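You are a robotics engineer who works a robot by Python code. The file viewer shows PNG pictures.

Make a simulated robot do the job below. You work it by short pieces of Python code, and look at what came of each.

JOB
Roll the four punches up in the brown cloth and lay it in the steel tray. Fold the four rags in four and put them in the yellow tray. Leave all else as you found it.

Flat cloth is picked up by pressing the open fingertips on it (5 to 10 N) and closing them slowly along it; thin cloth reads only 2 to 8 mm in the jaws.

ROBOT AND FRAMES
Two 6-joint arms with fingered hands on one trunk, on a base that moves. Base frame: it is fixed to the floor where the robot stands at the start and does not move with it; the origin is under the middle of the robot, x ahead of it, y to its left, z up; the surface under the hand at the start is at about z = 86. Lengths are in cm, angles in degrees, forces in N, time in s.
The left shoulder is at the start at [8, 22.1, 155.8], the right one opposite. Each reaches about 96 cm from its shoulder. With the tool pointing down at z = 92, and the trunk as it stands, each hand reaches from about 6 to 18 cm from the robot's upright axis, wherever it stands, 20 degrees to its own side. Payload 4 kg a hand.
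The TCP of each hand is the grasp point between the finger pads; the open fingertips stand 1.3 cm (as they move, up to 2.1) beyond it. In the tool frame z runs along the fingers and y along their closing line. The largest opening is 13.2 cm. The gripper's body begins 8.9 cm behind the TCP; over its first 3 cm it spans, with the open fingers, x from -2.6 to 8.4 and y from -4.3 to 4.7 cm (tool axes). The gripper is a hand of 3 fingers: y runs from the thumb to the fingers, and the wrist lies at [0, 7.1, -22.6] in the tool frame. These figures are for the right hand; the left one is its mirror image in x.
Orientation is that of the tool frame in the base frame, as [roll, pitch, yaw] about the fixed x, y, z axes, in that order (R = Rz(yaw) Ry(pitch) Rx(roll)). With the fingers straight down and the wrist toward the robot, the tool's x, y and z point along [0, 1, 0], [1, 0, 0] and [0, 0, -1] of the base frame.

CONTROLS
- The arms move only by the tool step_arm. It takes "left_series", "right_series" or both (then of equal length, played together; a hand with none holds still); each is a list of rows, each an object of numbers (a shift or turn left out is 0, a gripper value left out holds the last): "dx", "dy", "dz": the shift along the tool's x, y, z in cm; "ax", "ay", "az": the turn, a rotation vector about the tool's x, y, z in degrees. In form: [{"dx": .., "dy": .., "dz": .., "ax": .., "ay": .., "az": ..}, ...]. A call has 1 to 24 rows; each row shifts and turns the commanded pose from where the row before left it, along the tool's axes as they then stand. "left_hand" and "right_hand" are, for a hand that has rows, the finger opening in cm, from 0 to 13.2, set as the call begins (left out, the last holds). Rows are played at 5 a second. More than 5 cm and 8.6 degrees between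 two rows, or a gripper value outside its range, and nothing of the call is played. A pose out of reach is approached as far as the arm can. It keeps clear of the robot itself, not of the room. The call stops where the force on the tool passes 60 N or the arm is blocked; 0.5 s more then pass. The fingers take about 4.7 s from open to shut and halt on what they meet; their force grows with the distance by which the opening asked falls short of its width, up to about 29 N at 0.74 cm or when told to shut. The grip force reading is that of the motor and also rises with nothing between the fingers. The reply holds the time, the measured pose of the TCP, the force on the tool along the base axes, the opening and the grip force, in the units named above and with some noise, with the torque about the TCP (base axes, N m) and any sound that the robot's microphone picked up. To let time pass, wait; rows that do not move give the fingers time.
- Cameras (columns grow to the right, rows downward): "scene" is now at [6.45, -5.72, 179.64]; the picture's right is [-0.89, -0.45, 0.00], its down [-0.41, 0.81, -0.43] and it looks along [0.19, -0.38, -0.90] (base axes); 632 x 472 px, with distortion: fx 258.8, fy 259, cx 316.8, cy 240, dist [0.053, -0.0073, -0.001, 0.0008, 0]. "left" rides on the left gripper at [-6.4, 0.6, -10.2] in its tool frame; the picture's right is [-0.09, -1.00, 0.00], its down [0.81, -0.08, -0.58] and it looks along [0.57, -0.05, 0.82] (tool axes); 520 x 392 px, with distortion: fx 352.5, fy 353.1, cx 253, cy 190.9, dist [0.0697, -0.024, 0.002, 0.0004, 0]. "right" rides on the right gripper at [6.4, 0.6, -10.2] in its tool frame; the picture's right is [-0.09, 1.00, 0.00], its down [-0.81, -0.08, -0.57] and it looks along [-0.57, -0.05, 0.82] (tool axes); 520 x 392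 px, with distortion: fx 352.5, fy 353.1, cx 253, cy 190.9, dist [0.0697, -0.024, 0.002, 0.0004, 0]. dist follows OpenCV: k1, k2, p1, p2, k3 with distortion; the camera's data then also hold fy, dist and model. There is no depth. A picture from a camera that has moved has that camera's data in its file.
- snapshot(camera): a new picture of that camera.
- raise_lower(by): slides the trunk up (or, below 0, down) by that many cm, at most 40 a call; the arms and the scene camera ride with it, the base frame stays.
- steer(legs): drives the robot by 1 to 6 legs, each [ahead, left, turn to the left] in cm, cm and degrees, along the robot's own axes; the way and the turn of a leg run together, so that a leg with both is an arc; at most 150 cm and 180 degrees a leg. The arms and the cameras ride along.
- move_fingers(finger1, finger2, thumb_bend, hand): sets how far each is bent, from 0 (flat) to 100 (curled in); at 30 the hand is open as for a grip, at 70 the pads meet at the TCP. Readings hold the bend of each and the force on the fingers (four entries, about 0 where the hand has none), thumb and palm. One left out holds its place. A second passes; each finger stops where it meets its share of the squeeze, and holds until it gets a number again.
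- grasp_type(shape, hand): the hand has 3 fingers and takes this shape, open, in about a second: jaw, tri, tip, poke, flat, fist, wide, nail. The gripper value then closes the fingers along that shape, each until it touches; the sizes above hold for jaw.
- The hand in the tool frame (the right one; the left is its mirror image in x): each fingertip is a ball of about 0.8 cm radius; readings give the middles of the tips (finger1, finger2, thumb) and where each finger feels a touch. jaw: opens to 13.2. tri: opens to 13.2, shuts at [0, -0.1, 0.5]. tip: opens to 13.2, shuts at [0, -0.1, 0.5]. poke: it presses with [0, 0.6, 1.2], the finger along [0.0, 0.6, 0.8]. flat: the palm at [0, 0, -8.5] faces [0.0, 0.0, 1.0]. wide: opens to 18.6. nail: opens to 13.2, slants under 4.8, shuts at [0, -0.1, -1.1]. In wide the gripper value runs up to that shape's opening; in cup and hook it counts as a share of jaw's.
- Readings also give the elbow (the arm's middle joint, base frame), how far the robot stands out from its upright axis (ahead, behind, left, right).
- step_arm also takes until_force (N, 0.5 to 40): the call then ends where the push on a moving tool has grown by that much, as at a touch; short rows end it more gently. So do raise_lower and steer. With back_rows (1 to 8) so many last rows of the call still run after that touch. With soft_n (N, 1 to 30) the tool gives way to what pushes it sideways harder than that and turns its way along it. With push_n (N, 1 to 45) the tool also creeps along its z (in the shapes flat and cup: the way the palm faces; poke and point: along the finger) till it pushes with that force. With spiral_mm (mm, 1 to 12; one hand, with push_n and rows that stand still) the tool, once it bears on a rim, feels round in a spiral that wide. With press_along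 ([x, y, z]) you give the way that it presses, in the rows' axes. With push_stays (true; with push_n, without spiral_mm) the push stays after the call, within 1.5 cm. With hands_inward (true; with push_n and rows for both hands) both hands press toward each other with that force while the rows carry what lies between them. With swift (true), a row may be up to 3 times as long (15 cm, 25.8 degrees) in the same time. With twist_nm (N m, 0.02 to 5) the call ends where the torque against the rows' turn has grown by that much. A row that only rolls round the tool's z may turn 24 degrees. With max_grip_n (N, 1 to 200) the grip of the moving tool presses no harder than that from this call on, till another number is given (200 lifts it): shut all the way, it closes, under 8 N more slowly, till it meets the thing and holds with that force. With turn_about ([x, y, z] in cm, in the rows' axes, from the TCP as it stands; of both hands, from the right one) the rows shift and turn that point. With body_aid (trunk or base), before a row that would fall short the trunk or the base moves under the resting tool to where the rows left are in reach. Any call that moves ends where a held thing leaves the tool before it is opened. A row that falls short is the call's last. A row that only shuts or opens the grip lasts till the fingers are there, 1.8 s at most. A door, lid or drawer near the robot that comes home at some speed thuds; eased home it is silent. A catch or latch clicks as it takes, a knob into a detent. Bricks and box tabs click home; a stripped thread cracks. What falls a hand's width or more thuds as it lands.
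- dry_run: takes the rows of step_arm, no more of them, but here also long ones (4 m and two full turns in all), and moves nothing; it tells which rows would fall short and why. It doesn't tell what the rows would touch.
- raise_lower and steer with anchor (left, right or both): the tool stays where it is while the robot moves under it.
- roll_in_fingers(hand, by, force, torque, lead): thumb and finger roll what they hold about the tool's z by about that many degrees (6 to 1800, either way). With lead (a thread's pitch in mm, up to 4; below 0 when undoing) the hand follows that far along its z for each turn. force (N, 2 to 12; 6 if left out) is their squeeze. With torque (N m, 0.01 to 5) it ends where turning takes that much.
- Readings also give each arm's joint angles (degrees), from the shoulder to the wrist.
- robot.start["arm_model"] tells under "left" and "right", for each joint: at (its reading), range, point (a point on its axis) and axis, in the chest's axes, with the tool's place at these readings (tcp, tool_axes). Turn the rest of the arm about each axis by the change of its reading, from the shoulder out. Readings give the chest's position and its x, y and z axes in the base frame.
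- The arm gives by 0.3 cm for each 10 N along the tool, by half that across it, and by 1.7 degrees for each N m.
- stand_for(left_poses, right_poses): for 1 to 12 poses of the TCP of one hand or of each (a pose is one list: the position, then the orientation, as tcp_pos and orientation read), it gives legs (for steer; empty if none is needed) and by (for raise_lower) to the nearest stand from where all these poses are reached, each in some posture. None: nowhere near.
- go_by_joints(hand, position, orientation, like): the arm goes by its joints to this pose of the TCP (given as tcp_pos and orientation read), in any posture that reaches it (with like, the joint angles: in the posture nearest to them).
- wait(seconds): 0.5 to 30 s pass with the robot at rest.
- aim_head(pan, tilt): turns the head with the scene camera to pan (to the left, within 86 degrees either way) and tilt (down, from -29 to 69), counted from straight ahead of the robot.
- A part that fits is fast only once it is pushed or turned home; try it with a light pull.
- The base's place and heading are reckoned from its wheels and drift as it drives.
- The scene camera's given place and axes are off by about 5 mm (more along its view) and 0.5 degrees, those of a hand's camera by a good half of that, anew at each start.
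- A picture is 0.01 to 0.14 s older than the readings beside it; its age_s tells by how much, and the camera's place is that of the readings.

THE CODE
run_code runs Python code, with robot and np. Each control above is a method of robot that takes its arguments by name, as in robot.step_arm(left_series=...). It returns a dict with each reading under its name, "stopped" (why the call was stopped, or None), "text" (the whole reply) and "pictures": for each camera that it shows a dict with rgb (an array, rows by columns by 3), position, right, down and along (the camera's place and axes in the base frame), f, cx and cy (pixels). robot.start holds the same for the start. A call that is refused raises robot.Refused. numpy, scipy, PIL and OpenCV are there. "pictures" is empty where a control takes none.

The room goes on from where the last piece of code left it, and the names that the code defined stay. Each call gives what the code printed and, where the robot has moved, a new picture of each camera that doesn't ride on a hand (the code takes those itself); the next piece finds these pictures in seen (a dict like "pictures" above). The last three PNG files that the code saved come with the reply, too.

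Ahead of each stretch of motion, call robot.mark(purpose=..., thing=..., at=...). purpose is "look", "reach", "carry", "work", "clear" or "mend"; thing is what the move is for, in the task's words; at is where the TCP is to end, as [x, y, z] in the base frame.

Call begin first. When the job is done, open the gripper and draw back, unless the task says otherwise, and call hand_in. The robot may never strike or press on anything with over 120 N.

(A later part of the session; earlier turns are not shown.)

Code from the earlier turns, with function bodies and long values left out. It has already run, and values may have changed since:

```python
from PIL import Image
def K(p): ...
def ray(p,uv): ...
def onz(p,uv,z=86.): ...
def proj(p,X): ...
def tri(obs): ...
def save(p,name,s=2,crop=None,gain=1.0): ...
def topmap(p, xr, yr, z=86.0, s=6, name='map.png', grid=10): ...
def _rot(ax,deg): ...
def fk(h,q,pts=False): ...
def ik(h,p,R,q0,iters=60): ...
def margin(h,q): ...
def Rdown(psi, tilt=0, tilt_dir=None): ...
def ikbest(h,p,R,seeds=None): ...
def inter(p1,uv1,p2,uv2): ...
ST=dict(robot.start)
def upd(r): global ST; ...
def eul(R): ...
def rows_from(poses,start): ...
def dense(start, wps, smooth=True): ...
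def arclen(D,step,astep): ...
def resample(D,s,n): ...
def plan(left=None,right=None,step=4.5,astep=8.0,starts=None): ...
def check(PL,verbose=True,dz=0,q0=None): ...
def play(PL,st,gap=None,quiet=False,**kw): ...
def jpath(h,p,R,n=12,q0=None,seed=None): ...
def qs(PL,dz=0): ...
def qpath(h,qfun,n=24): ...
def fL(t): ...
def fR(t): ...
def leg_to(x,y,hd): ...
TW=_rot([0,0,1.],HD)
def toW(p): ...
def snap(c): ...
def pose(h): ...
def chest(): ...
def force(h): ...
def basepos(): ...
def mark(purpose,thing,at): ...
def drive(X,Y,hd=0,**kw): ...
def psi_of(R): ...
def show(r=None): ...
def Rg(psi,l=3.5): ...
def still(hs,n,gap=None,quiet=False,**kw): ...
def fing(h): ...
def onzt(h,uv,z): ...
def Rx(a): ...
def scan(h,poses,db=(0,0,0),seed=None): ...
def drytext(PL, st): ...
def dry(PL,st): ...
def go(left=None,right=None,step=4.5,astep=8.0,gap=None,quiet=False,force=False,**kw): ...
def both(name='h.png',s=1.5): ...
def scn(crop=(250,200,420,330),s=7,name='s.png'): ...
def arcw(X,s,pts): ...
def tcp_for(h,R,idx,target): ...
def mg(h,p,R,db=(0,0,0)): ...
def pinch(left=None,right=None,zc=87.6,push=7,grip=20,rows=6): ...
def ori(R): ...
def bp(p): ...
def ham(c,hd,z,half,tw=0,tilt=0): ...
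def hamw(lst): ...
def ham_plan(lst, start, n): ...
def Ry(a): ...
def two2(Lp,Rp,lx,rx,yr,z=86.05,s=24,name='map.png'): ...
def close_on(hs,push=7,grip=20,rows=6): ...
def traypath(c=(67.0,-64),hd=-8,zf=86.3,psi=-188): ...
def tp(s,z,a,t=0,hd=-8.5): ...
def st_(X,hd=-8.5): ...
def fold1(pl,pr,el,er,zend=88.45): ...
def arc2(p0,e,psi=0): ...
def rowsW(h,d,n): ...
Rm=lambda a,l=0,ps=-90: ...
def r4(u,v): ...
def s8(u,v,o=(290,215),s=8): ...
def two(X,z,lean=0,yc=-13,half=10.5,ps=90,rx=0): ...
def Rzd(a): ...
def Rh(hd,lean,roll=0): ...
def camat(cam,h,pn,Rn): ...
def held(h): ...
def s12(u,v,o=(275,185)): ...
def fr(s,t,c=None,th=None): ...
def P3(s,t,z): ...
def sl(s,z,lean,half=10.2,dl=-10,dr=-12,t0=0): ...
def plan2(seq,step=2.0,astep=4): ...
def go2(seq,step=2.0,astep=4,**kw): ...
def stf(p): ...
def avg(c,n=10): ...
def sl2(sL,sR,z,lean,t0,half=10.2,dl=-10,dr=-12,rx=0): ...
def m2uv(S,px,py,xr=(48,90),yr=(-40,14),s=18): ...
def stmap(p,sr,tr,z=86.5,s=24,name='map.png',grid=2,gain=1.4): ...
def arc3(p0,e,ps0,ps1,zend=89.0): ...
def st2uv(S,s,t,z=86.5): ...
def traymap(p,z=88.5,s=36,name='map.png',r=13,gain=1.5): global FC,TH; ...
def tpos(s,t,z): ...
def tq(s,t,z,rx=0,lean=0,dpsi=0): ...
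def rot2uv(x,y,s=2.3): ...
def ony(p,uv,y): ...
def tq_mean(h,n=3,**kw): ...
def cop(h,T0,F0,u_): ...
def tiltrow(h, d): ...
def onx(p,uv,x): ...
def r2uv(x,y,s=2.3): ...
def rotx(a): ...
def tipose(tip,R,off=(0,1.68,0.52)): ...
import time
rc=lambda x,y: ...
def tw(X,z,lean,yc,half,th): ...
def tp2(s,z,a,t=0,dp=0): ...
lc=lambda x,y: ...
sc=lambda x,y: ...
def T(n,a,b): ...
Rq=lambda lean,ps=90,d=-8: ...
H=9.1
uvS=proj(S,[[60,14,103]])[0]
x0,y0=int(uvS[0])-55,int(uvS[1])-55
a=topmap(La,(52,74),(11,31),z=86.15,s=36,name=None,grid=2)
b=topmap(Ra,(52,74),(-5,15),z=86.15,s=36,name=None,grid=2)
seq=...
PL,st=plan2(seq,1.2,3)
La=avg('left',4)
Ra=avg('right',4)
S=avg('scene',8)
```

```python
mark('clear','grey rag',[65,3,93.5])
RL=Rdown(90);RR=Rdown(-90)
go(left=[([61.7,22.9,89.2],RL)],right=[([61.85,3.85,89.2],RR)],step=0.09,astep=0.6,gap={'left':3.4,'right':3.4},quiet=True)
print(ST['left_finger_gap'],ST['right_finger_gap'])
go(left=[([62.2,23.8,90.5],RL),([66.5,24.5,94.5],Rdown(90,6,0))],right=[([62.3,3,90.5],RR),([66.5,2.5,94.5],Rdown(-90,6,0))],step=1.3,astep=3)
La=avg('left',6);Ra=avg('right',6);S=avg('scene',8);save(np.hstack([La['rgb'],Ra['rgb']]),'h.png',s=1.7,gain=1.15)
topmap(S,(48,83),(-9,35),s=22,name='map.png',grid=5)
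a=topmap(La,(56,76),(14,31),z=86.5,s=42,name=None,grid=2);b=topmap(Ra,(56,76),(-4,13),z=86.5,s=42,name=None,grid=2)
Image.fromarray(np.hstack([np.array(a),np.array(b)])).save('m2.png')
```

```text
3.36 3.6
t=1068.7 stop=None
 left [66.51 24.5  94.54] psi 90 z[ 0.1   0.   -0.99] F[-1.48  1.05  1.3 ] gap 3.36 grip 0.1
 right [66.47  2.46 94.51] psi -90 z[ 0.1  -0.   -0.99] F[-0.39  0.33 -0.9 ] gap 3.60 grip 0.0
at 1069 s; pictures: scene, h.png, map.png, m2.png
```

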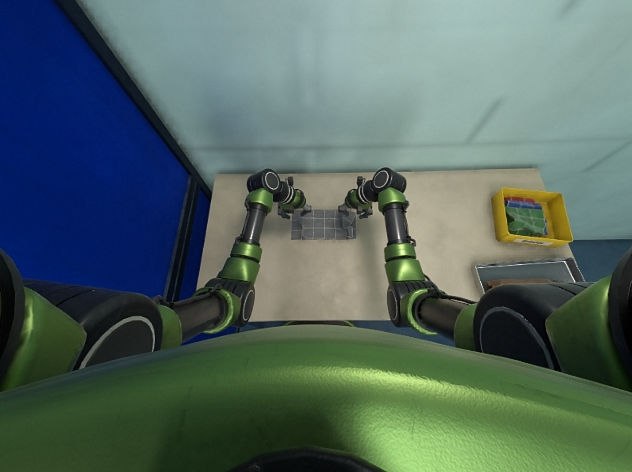

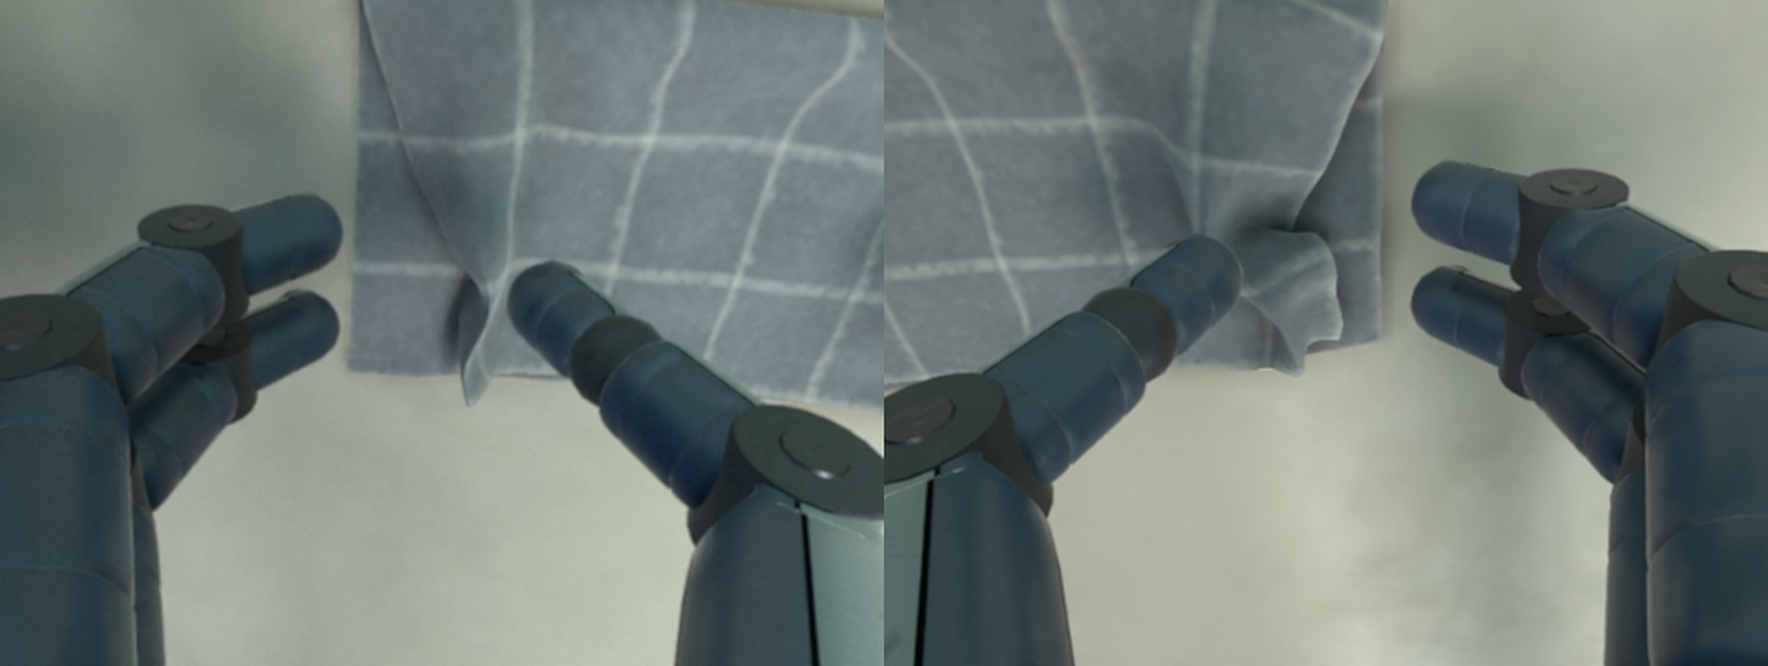

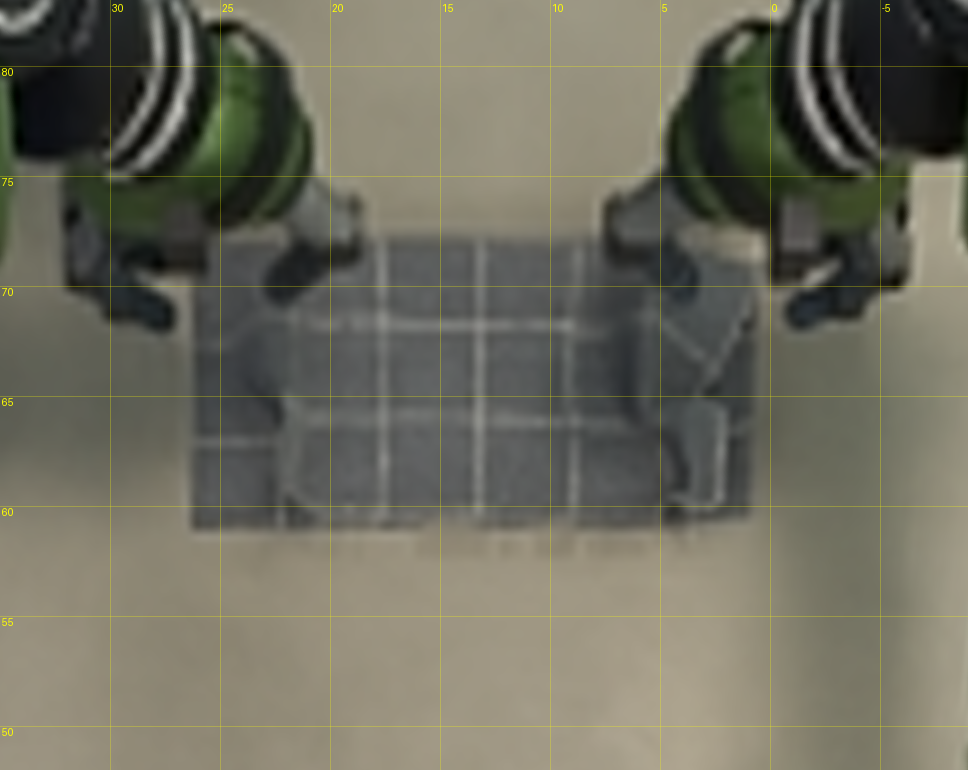

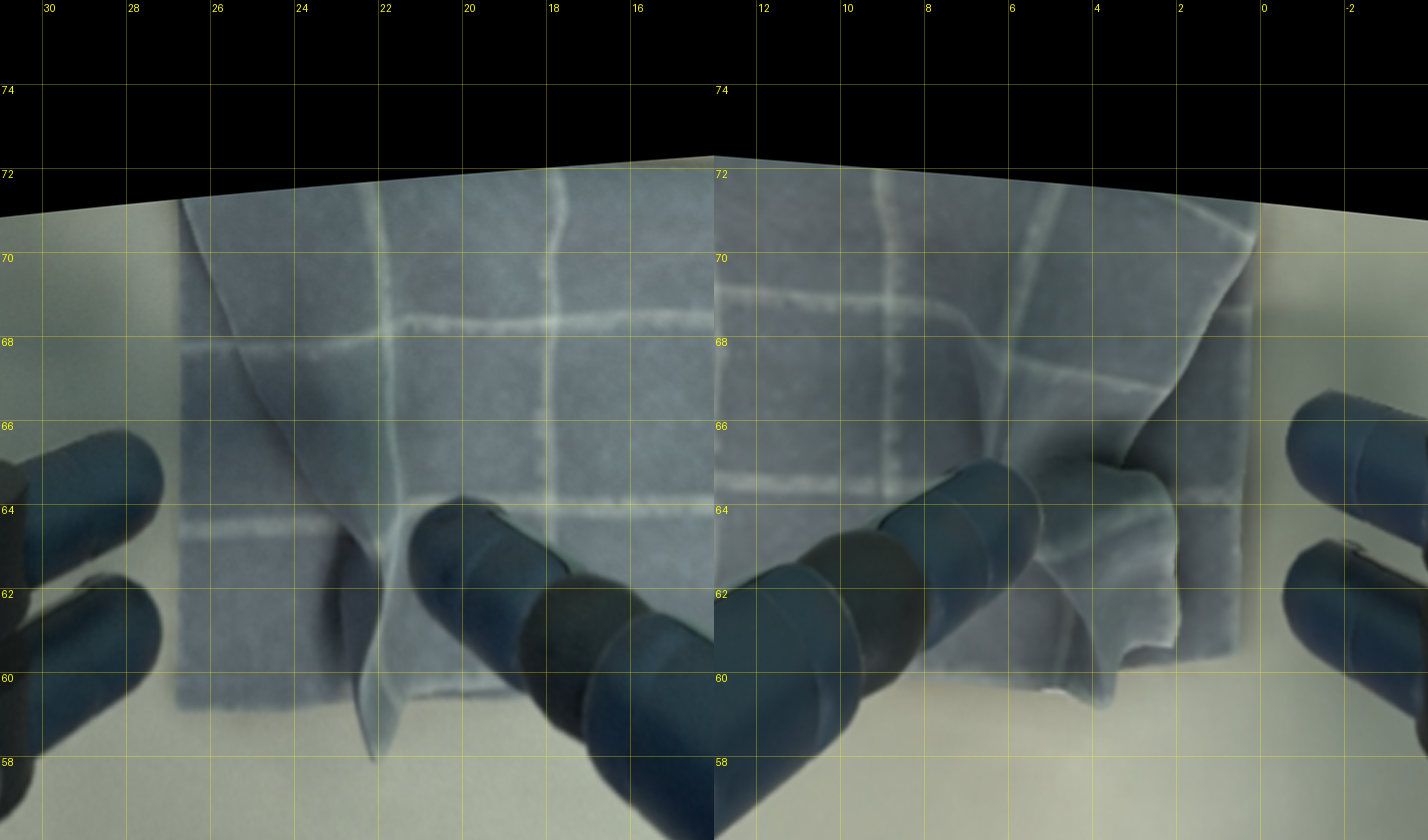

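```python
mark('reach','grey rag',[66.4,3.8,87.6])
Rp=Rdown(-91)
WL=[([64,29,100],Rx(-24)@Ry(20)@Rdown(90)),([60,34,107],Rx(-62)@Ry(42)@Rdown(90))];WR=[([66.4,3.5,92],Rdown(-90.5,2,0)),([66.4,3.8,90],Rp)]
PL,st=plan(WL,WR,2.5,7);print(drytext(PL,st));check(PL)
go(left=WL,right=WR,step=2.5,astep=7,gap={'left':11,'right':4.0},quiet=True)
print(TW.T@np.array(ST['left_elbow']))
pinch(right=([66.4,3.8],Rp),rows=10)
print(held('right'))
mark('carry','grey rag',[66.2,6,93])
go(right=[([66.4,4.1,90],Rp),([66.2,6,93],Rp)],step=1.2)
print(held('right'));fing('right')
La=avg('left',4);Ra=avg('right',4);save(Ra,'r.png',s=2,gain=1.2)
Image.fromarray(np.rot90(La['rgb'],1)).resize((int(392*2.3),int(520*2.3)),Image.LANCZOS).save('l.png')
```

```text
every row is in reach
left rows 11 min margin 25 err 0.00 maxjump 7 end q [ 29. -12.   0.  92. 108. -90.  60.]
right rows 11 min margin 30 err 0.01 maxjump 2 end q [ -3.  14.   0.  68.  40. -82.  89.]
[ 16.03  35.93 118.5 ]
pressed {'right': (array([66.42,  3.84, 87.55]), array([ 0.03, -0.36,  5.5 ]))}
t=1080.8 stop=None
 left [ 59.98  33.95 106.99] psi 90 z[ 0.67 -0.66 -0.35] F[-4.36  3.9   4.1 ] gap 10.90 grip 0.0
 right [66.49  3.82 87.48] psi -91 z[ 0. -0. -1.] F[-0.48 -0.87  6.7 ] gap 0.32 grip 19.9
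1.67
t=1082.6 stop=None
 left [ 59.99  33.97 106.99] psi 90 z[ 0.67 -0.66 -0.35] F[-4.96  3.43  3.9 ] gap 10.90 grip 0.0
 right [66.16  5.96 92.7 ] psi -91 z[ 0. -0. -1.] F[ 0.14  0.04 -0.5 ] gap 0.29 grip 19.8
1.49
right forces [0.0, 0.1, 0.0, 0.0, 0.0, 0.0] tips [[1.22, 0.36, 0.52], [-1.22, 0.06, 0.43], [0.02, -1.28, 0.25]] bend [72.0, 73.0, 66.0] touch [None, None, [-0.27, -0.92, 1.6]]
at 1083 s; pictures: scene, r.png, l.png
```

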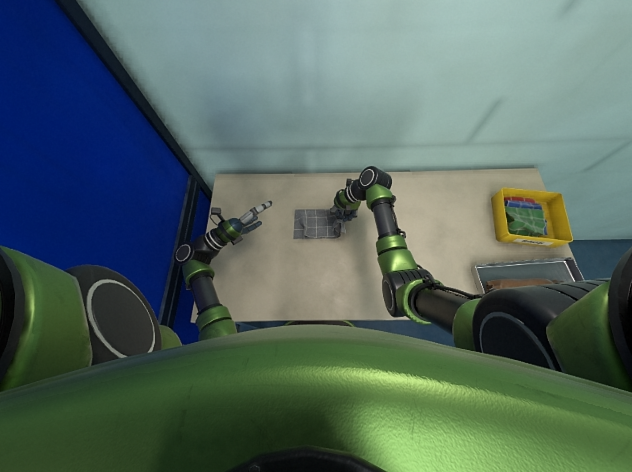

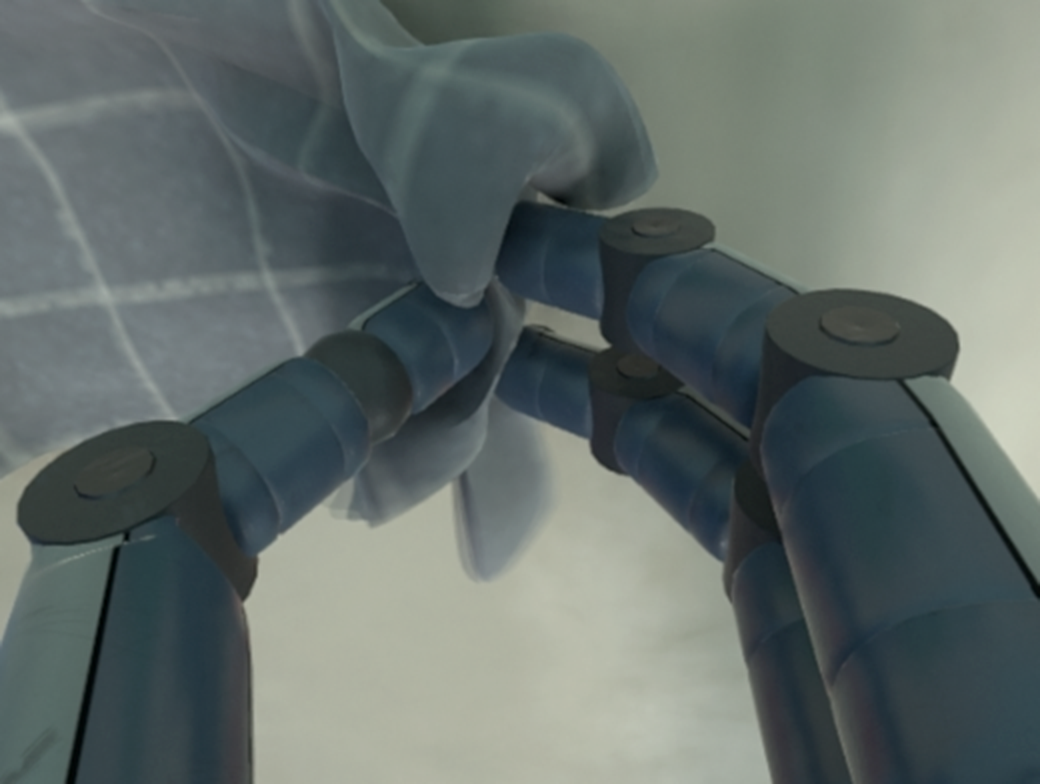

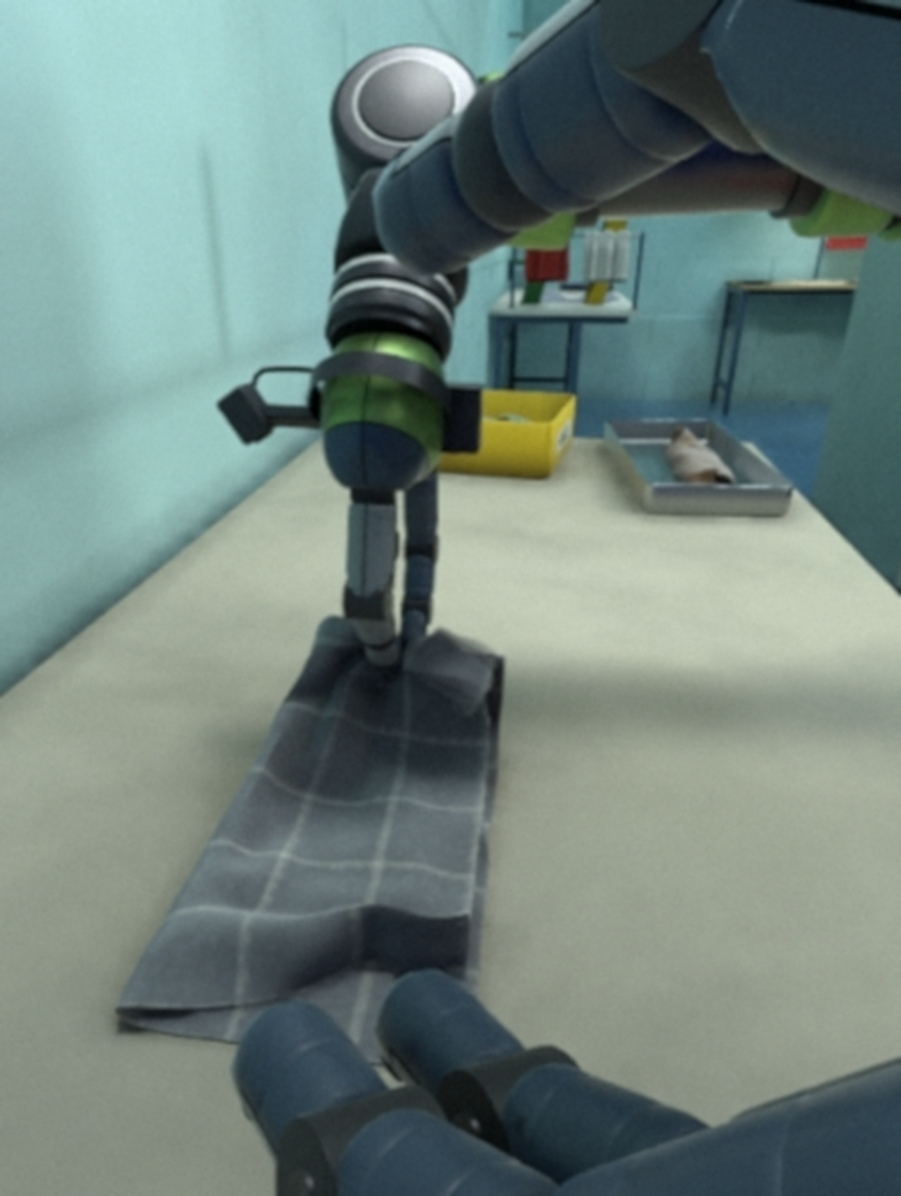

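```python
mark('carry','grey rag',[59,4,114.5])
W=[([65.3,10,99],Rdown(-92,4,0)),([63.3,11,106],Rdown(-97,12,-5)),([61,8,112],Rdown(-104,18,-10)),([59,4,114.5],Rdown(-110,21,-12))]
go(right=W,step=2.2,astep=5)
print(held('right'))
time.sleep(1.2)
La=avg('left',6);S=avg('scene',8);Ra=avg('right',4)
Image.fromarray(np.rot90(La['rgb'],1)).resize((int(392*2.3),int(520*2.3)),Image.LANCZOS).save('l.png')
uvS=proj(S,[[59,6,105]])[0];x0,y0=int(uvS[0])-40,int(uvS[1])-40
save(S,'s.png',s=9,crop=(x0,y0,x0+80,y0+80),gain=1.3);save(Ra,'r.png',s=2,gain=1.2)
```

```text
t=1086.5 stop=None
 left [ 60.02  33.96 106.97] psi 90 z[ 0.67 -0.66 -0.35] F[-5.1  4.2  4.3] gap 10.90 grip 0.1
 right [ 59.07   4.01 114.54] psi -110 z[ 0.34 -0.07 -0.94] F[ 0.12 -0.41 -1.4 ] gap 0.29 grip 19.9
1.49
at 1089 s; pictures: scene, l.png, s.png, r.png
```

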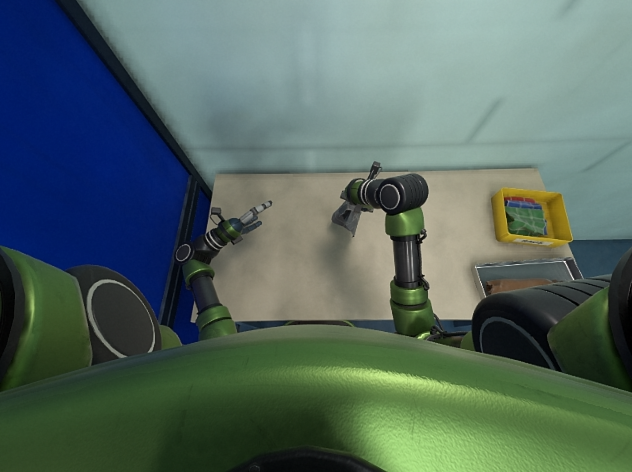

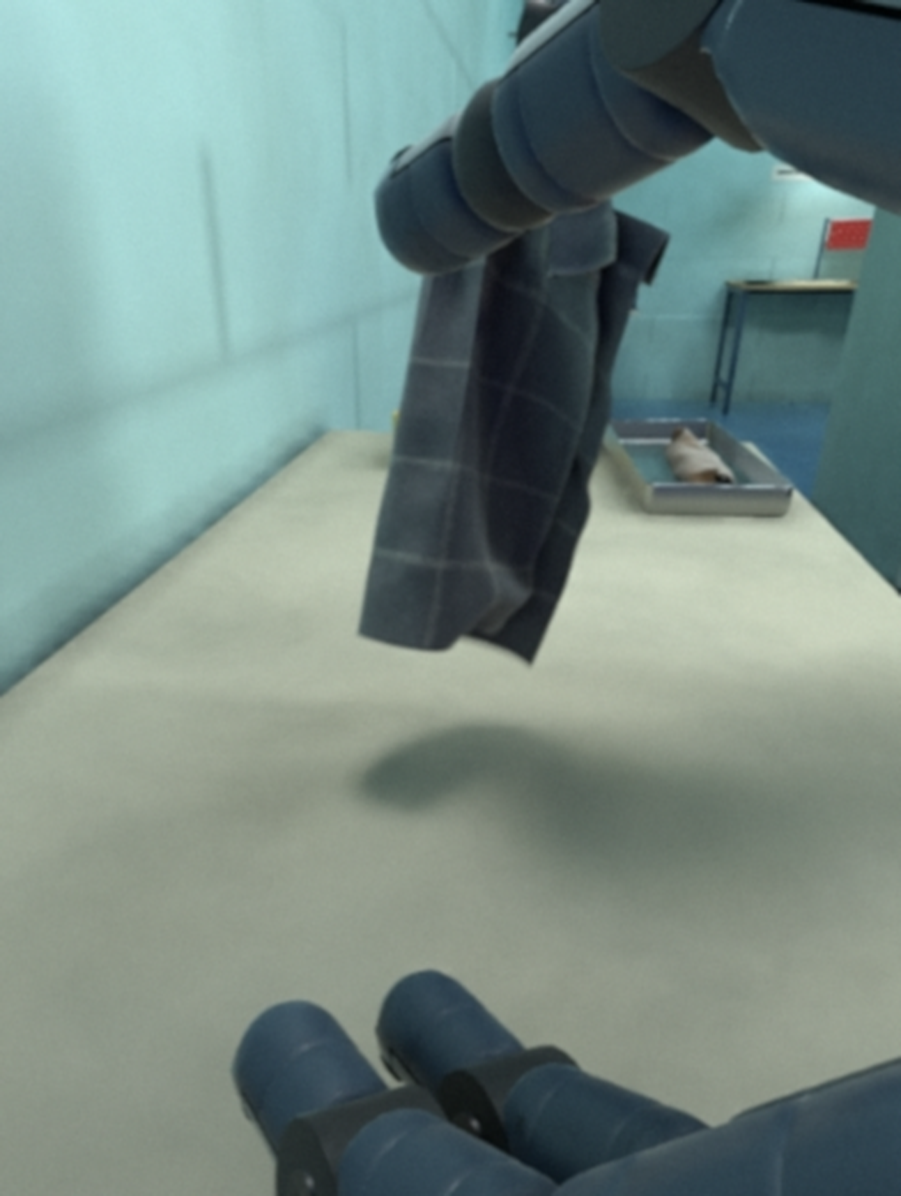

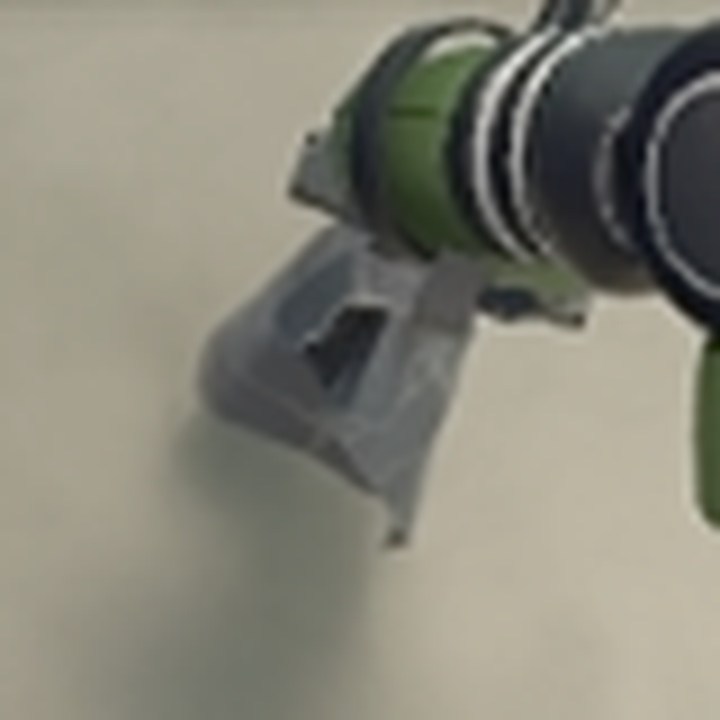

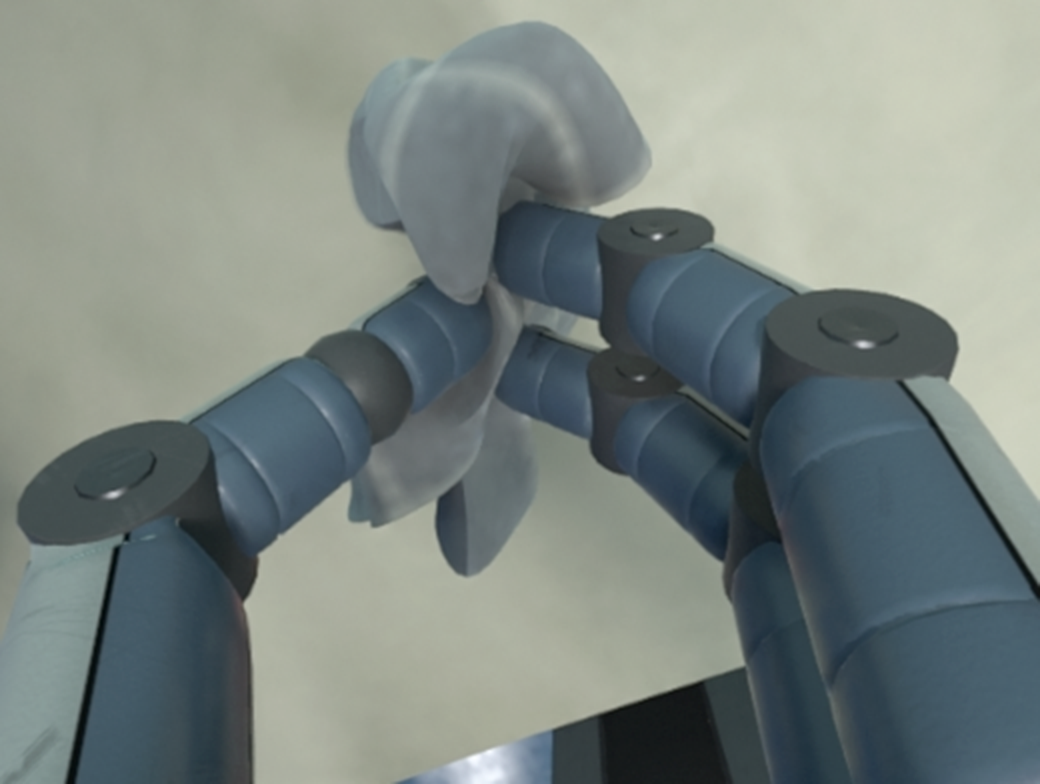

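```python
mark('mend','grey rag',[57,-12.5,89.8])
W=[([58,8,112],Rdown(-128,17,-12)),([57.5,9,109.3],Rdown(-135,13,-10)),([57.3,6,107],Rdown(-128,10,-8)),([57,0.5,103],Rdown(-112,7,-4)),([57,-6,97.3],Rdown(-98,2,0)),([57,-10.5,92.3],Rdown(-91)),([57,-12.5,89.8],Rdown(-90))]
PL,st=plan(None,W,1.4,4);print(drytext(PL,st));check(PL)
go(right=W,step=1.4,astep=4)
print(held('right'))
La=avg('left',6);S=avg('scene',8);Ra=avg('right',4)
Image.fromarray(np.rot90(La['rgb'],1)).crop((80,180,330,400)).resize((1000,880),Image.LANCZOS).save('l.png')
topmap(S,(42,75),(-22,22),s=22,name='map.png',grid=5);save(Ra,'r.png',s=2,gain=1.2)
```

```text
every row is in reach
right rows 28 min margin 15 err 0.01 maxjump 5 end q [ 20.   3.   0.  82.  38. -99.  72.]
t=1095.8 stop=None
 left [ 60.    33.9  106.98] psi 90 z[ 0.67 -0.66 -0.35] F[-4.87  4.41  3.3 ] gap 10.90 grip 0.1
 right [ 57.01 -12.68  89.88] psi -90 z[ 0. -0. -1.] F[0.07 0.53 0.1 ] gap 0.29 grip 20.0
1.47
at 1096 s; pictures: scene, l.png, map.png, r.png
```

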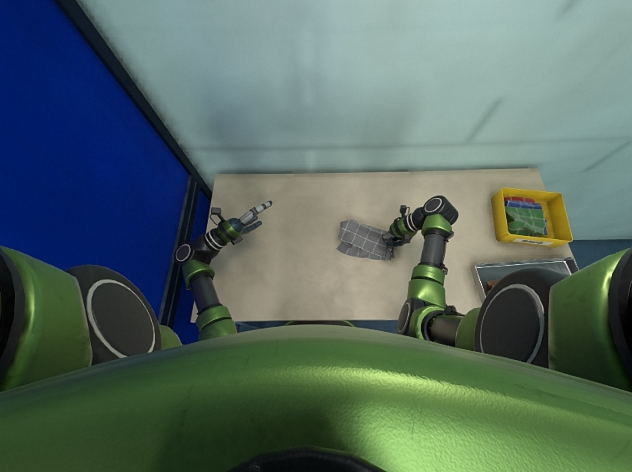

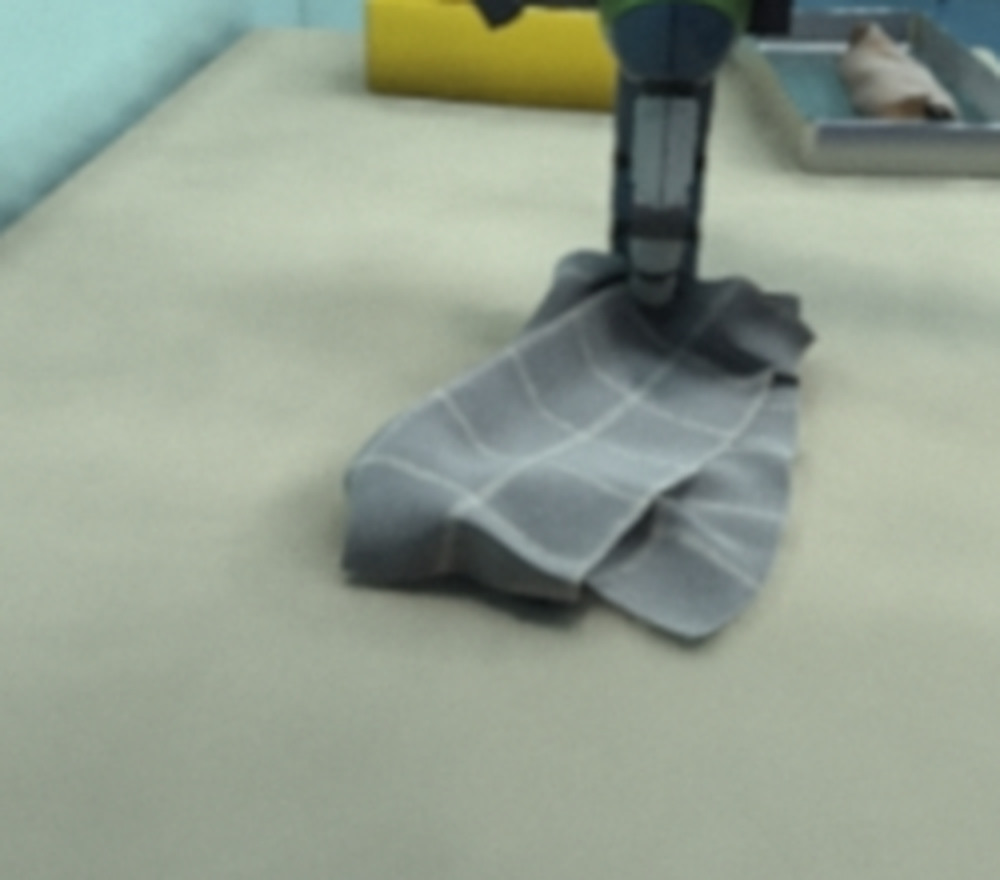

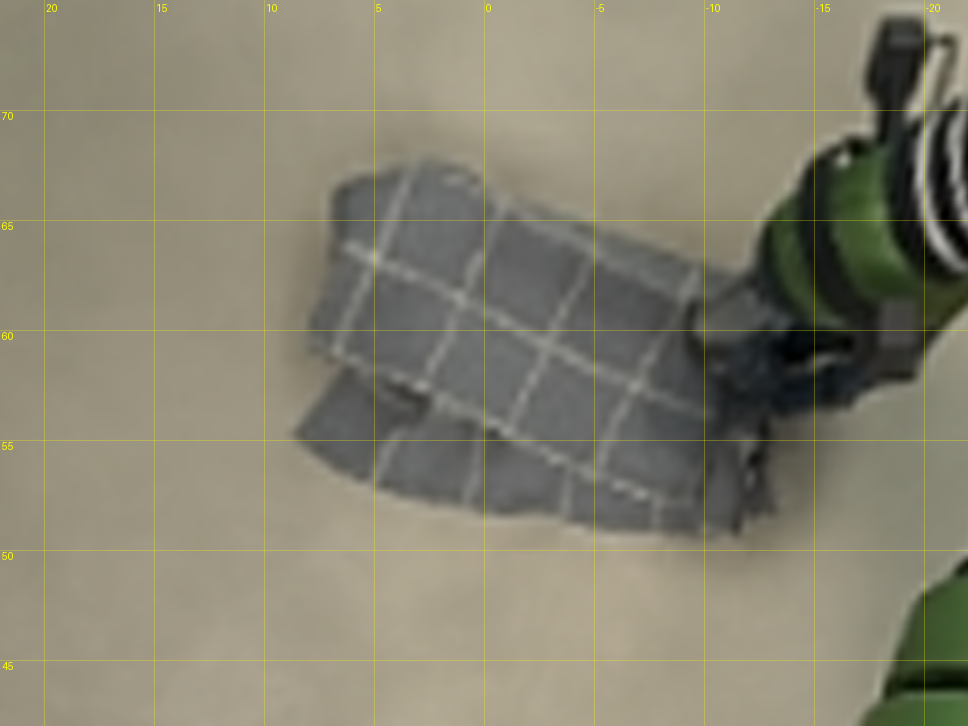

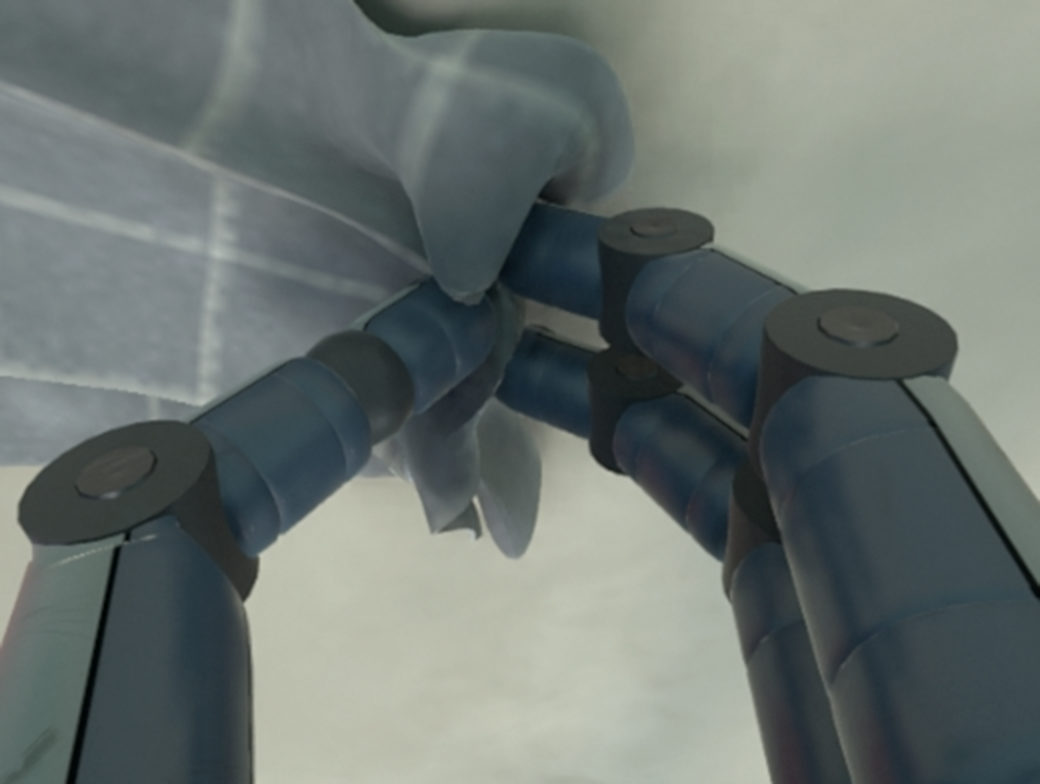

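```python
mark('mend','grey rag',[55,-14,95])
go(right=[([57,-13.3,90.2],Rdown(-90))],step=0.09,astep=0.6,gap={'right':4.0},quiet=True)
WL=[([58.5,22,102],Rx(-26)@Ry(20)@Rdown(84)),([57,11,95],Rdown(72))];WR=[([56.6,-14.3,92.5],Rdown(-92)),([55,-14.5,95],Rdown(-95,3,0))]
PL,st=plan(WL,WR,2.2,6);print(drytext(PL,st));check(PL)
go(left=WL,right=WR,step=2.2,astep=6,gap={'left':2.1,'right':3})
La=avg('left',6);Ra=avg('right',6);S=avg('scene',8);save(np.hstack([La['rgb'],Ra['rgb']]),'h.png',s=1.7,gain=1.15)
topmap(S,(42,75),(-24,20),s=22,name='map.png',grid=5)
a=topmap(La,(46,66),(-1,16),z=86.3,s=42,name=None,grid=2);b=topmap(Ra,(44,64),(-22,-5),z=86.3,s=42,name=None,grid=2)
Image.fromarray(np.hstack([np.array(a),np.array(b)])).save('m2.png')
```

```text
every row is in reach
left rows 14 min margin 26 err 0.00 maxjump 6 end q [-27.  10.   0.  83.  39. -86.  99.]
right rows 14 min margin 11 err 0.00 maxjump 1 end q [  25.   -2.    0.   97.   40. -104.   76.]
t=1102.6 stop=None
 left [57.09 11.06 94.96] psi 72 z[ 0.  0. -1.] F[-1.82  1.46  2.  ] gap 1.97 grip 0.1
 right [ 55.07 -14.54  94.99] psi -95 z[ 0.05  0.   -1.  ] F[ 0.48 -0.38 -0.6 ] gap 2.99 grip 0.1
at 1103 s; pictures: scene, h.png, map.png, m2.png
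```

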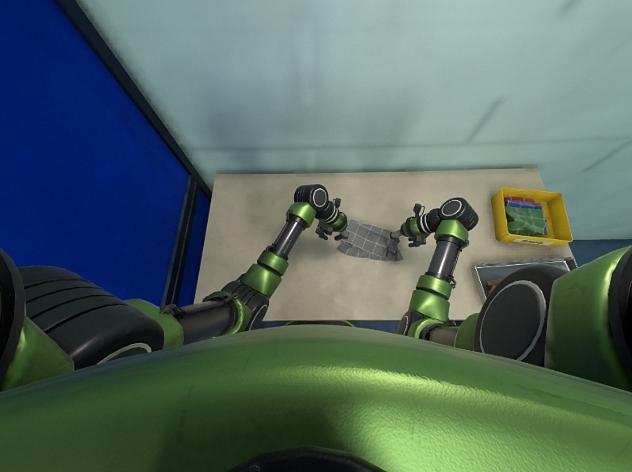

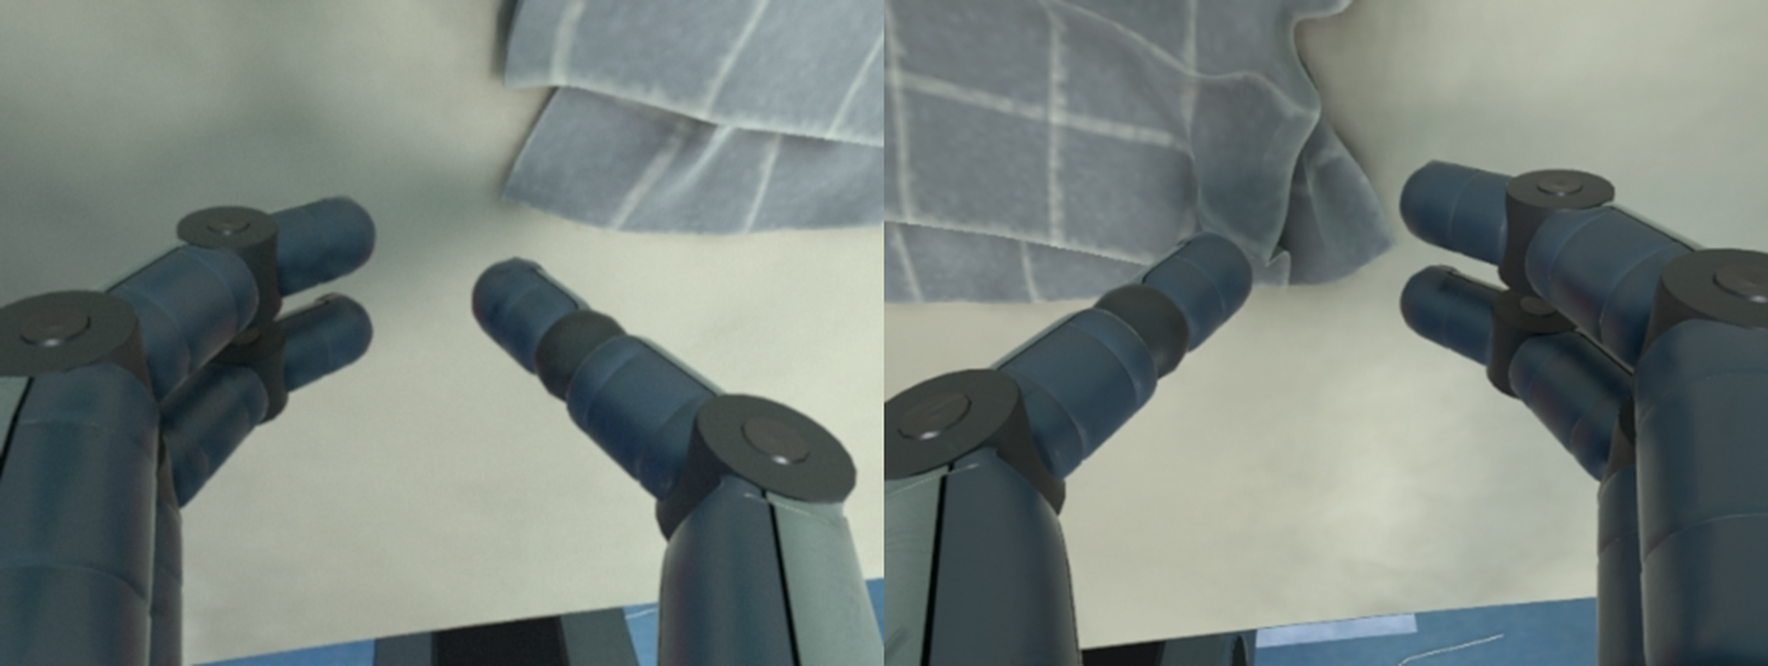

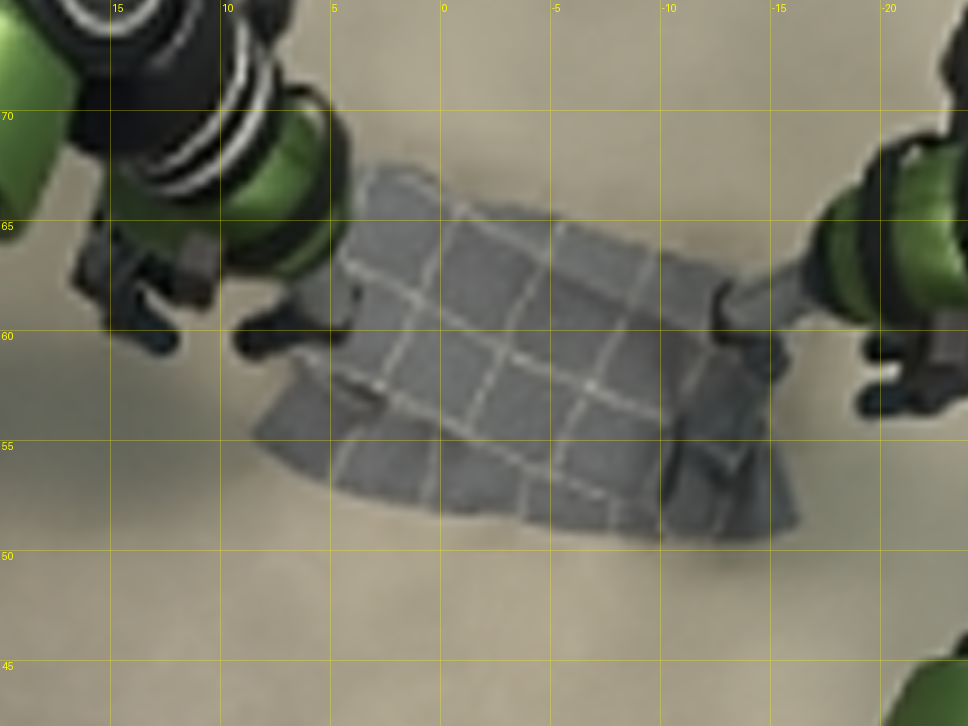

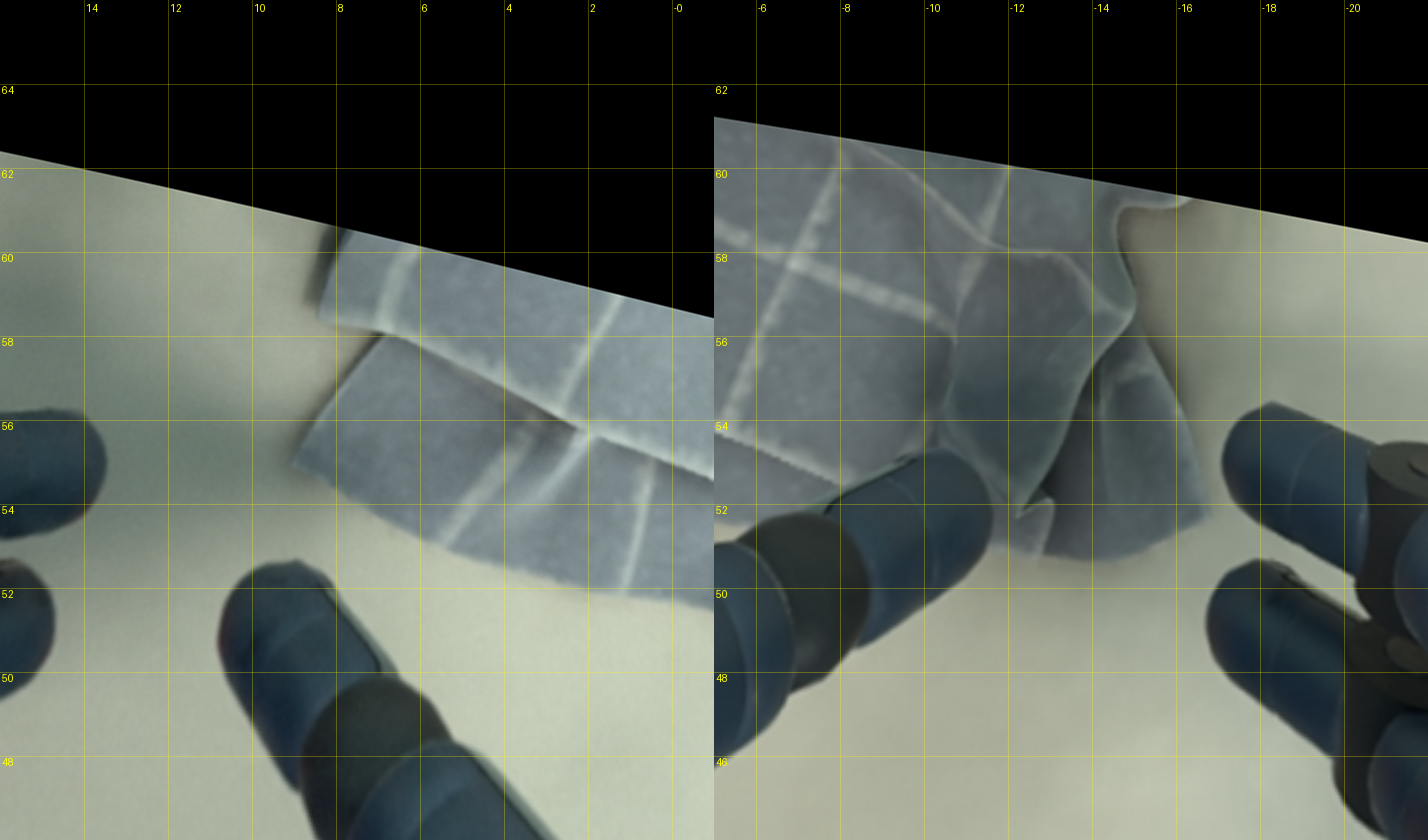

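```python
mark('reach','grey rag corners',[52.3,-14.1,87.6])
RL=Rdown(60);RR=Rdown(-73)
go(left=[([55.6,8,91.5],Rdown(65)),([55,6.2,89.4],RL)],right=[([53.6,-17.6,92],Rdown(-82)),([53.2,-18,89.1],RR)],step=1.6,astep=5,gap={'left':2.0,'right':2.0},quiet=True)
go(right=[([52.7,-16,88.8],RR),([52.15,-13.5,88.6],RR)],step=0.9,quiet=True)
Ra=avg('right',3);a0=Ra['rgb'];La=avg('left',3)
save(np.hstack([La['rgb'],Ra['rgb']]),'h.png',s=1.7,gain=1.2)
show()
```

```text
t=1106.0 stop=None
 left [54.93  6.2  89.49] psi 60 z[-0.  0. -1.] F[-2.58  2.57  3.2 ] gap 1.97 grip 0.1
 right [ 52.1  -13.53  88.6 ] psi -73 z[ 0.   -0.01 -1.  ] F[-0.05 -0.09 -0.2 ] gap 2.00 grip 0.0
at 1106 s; pictures: scene, h.png
```

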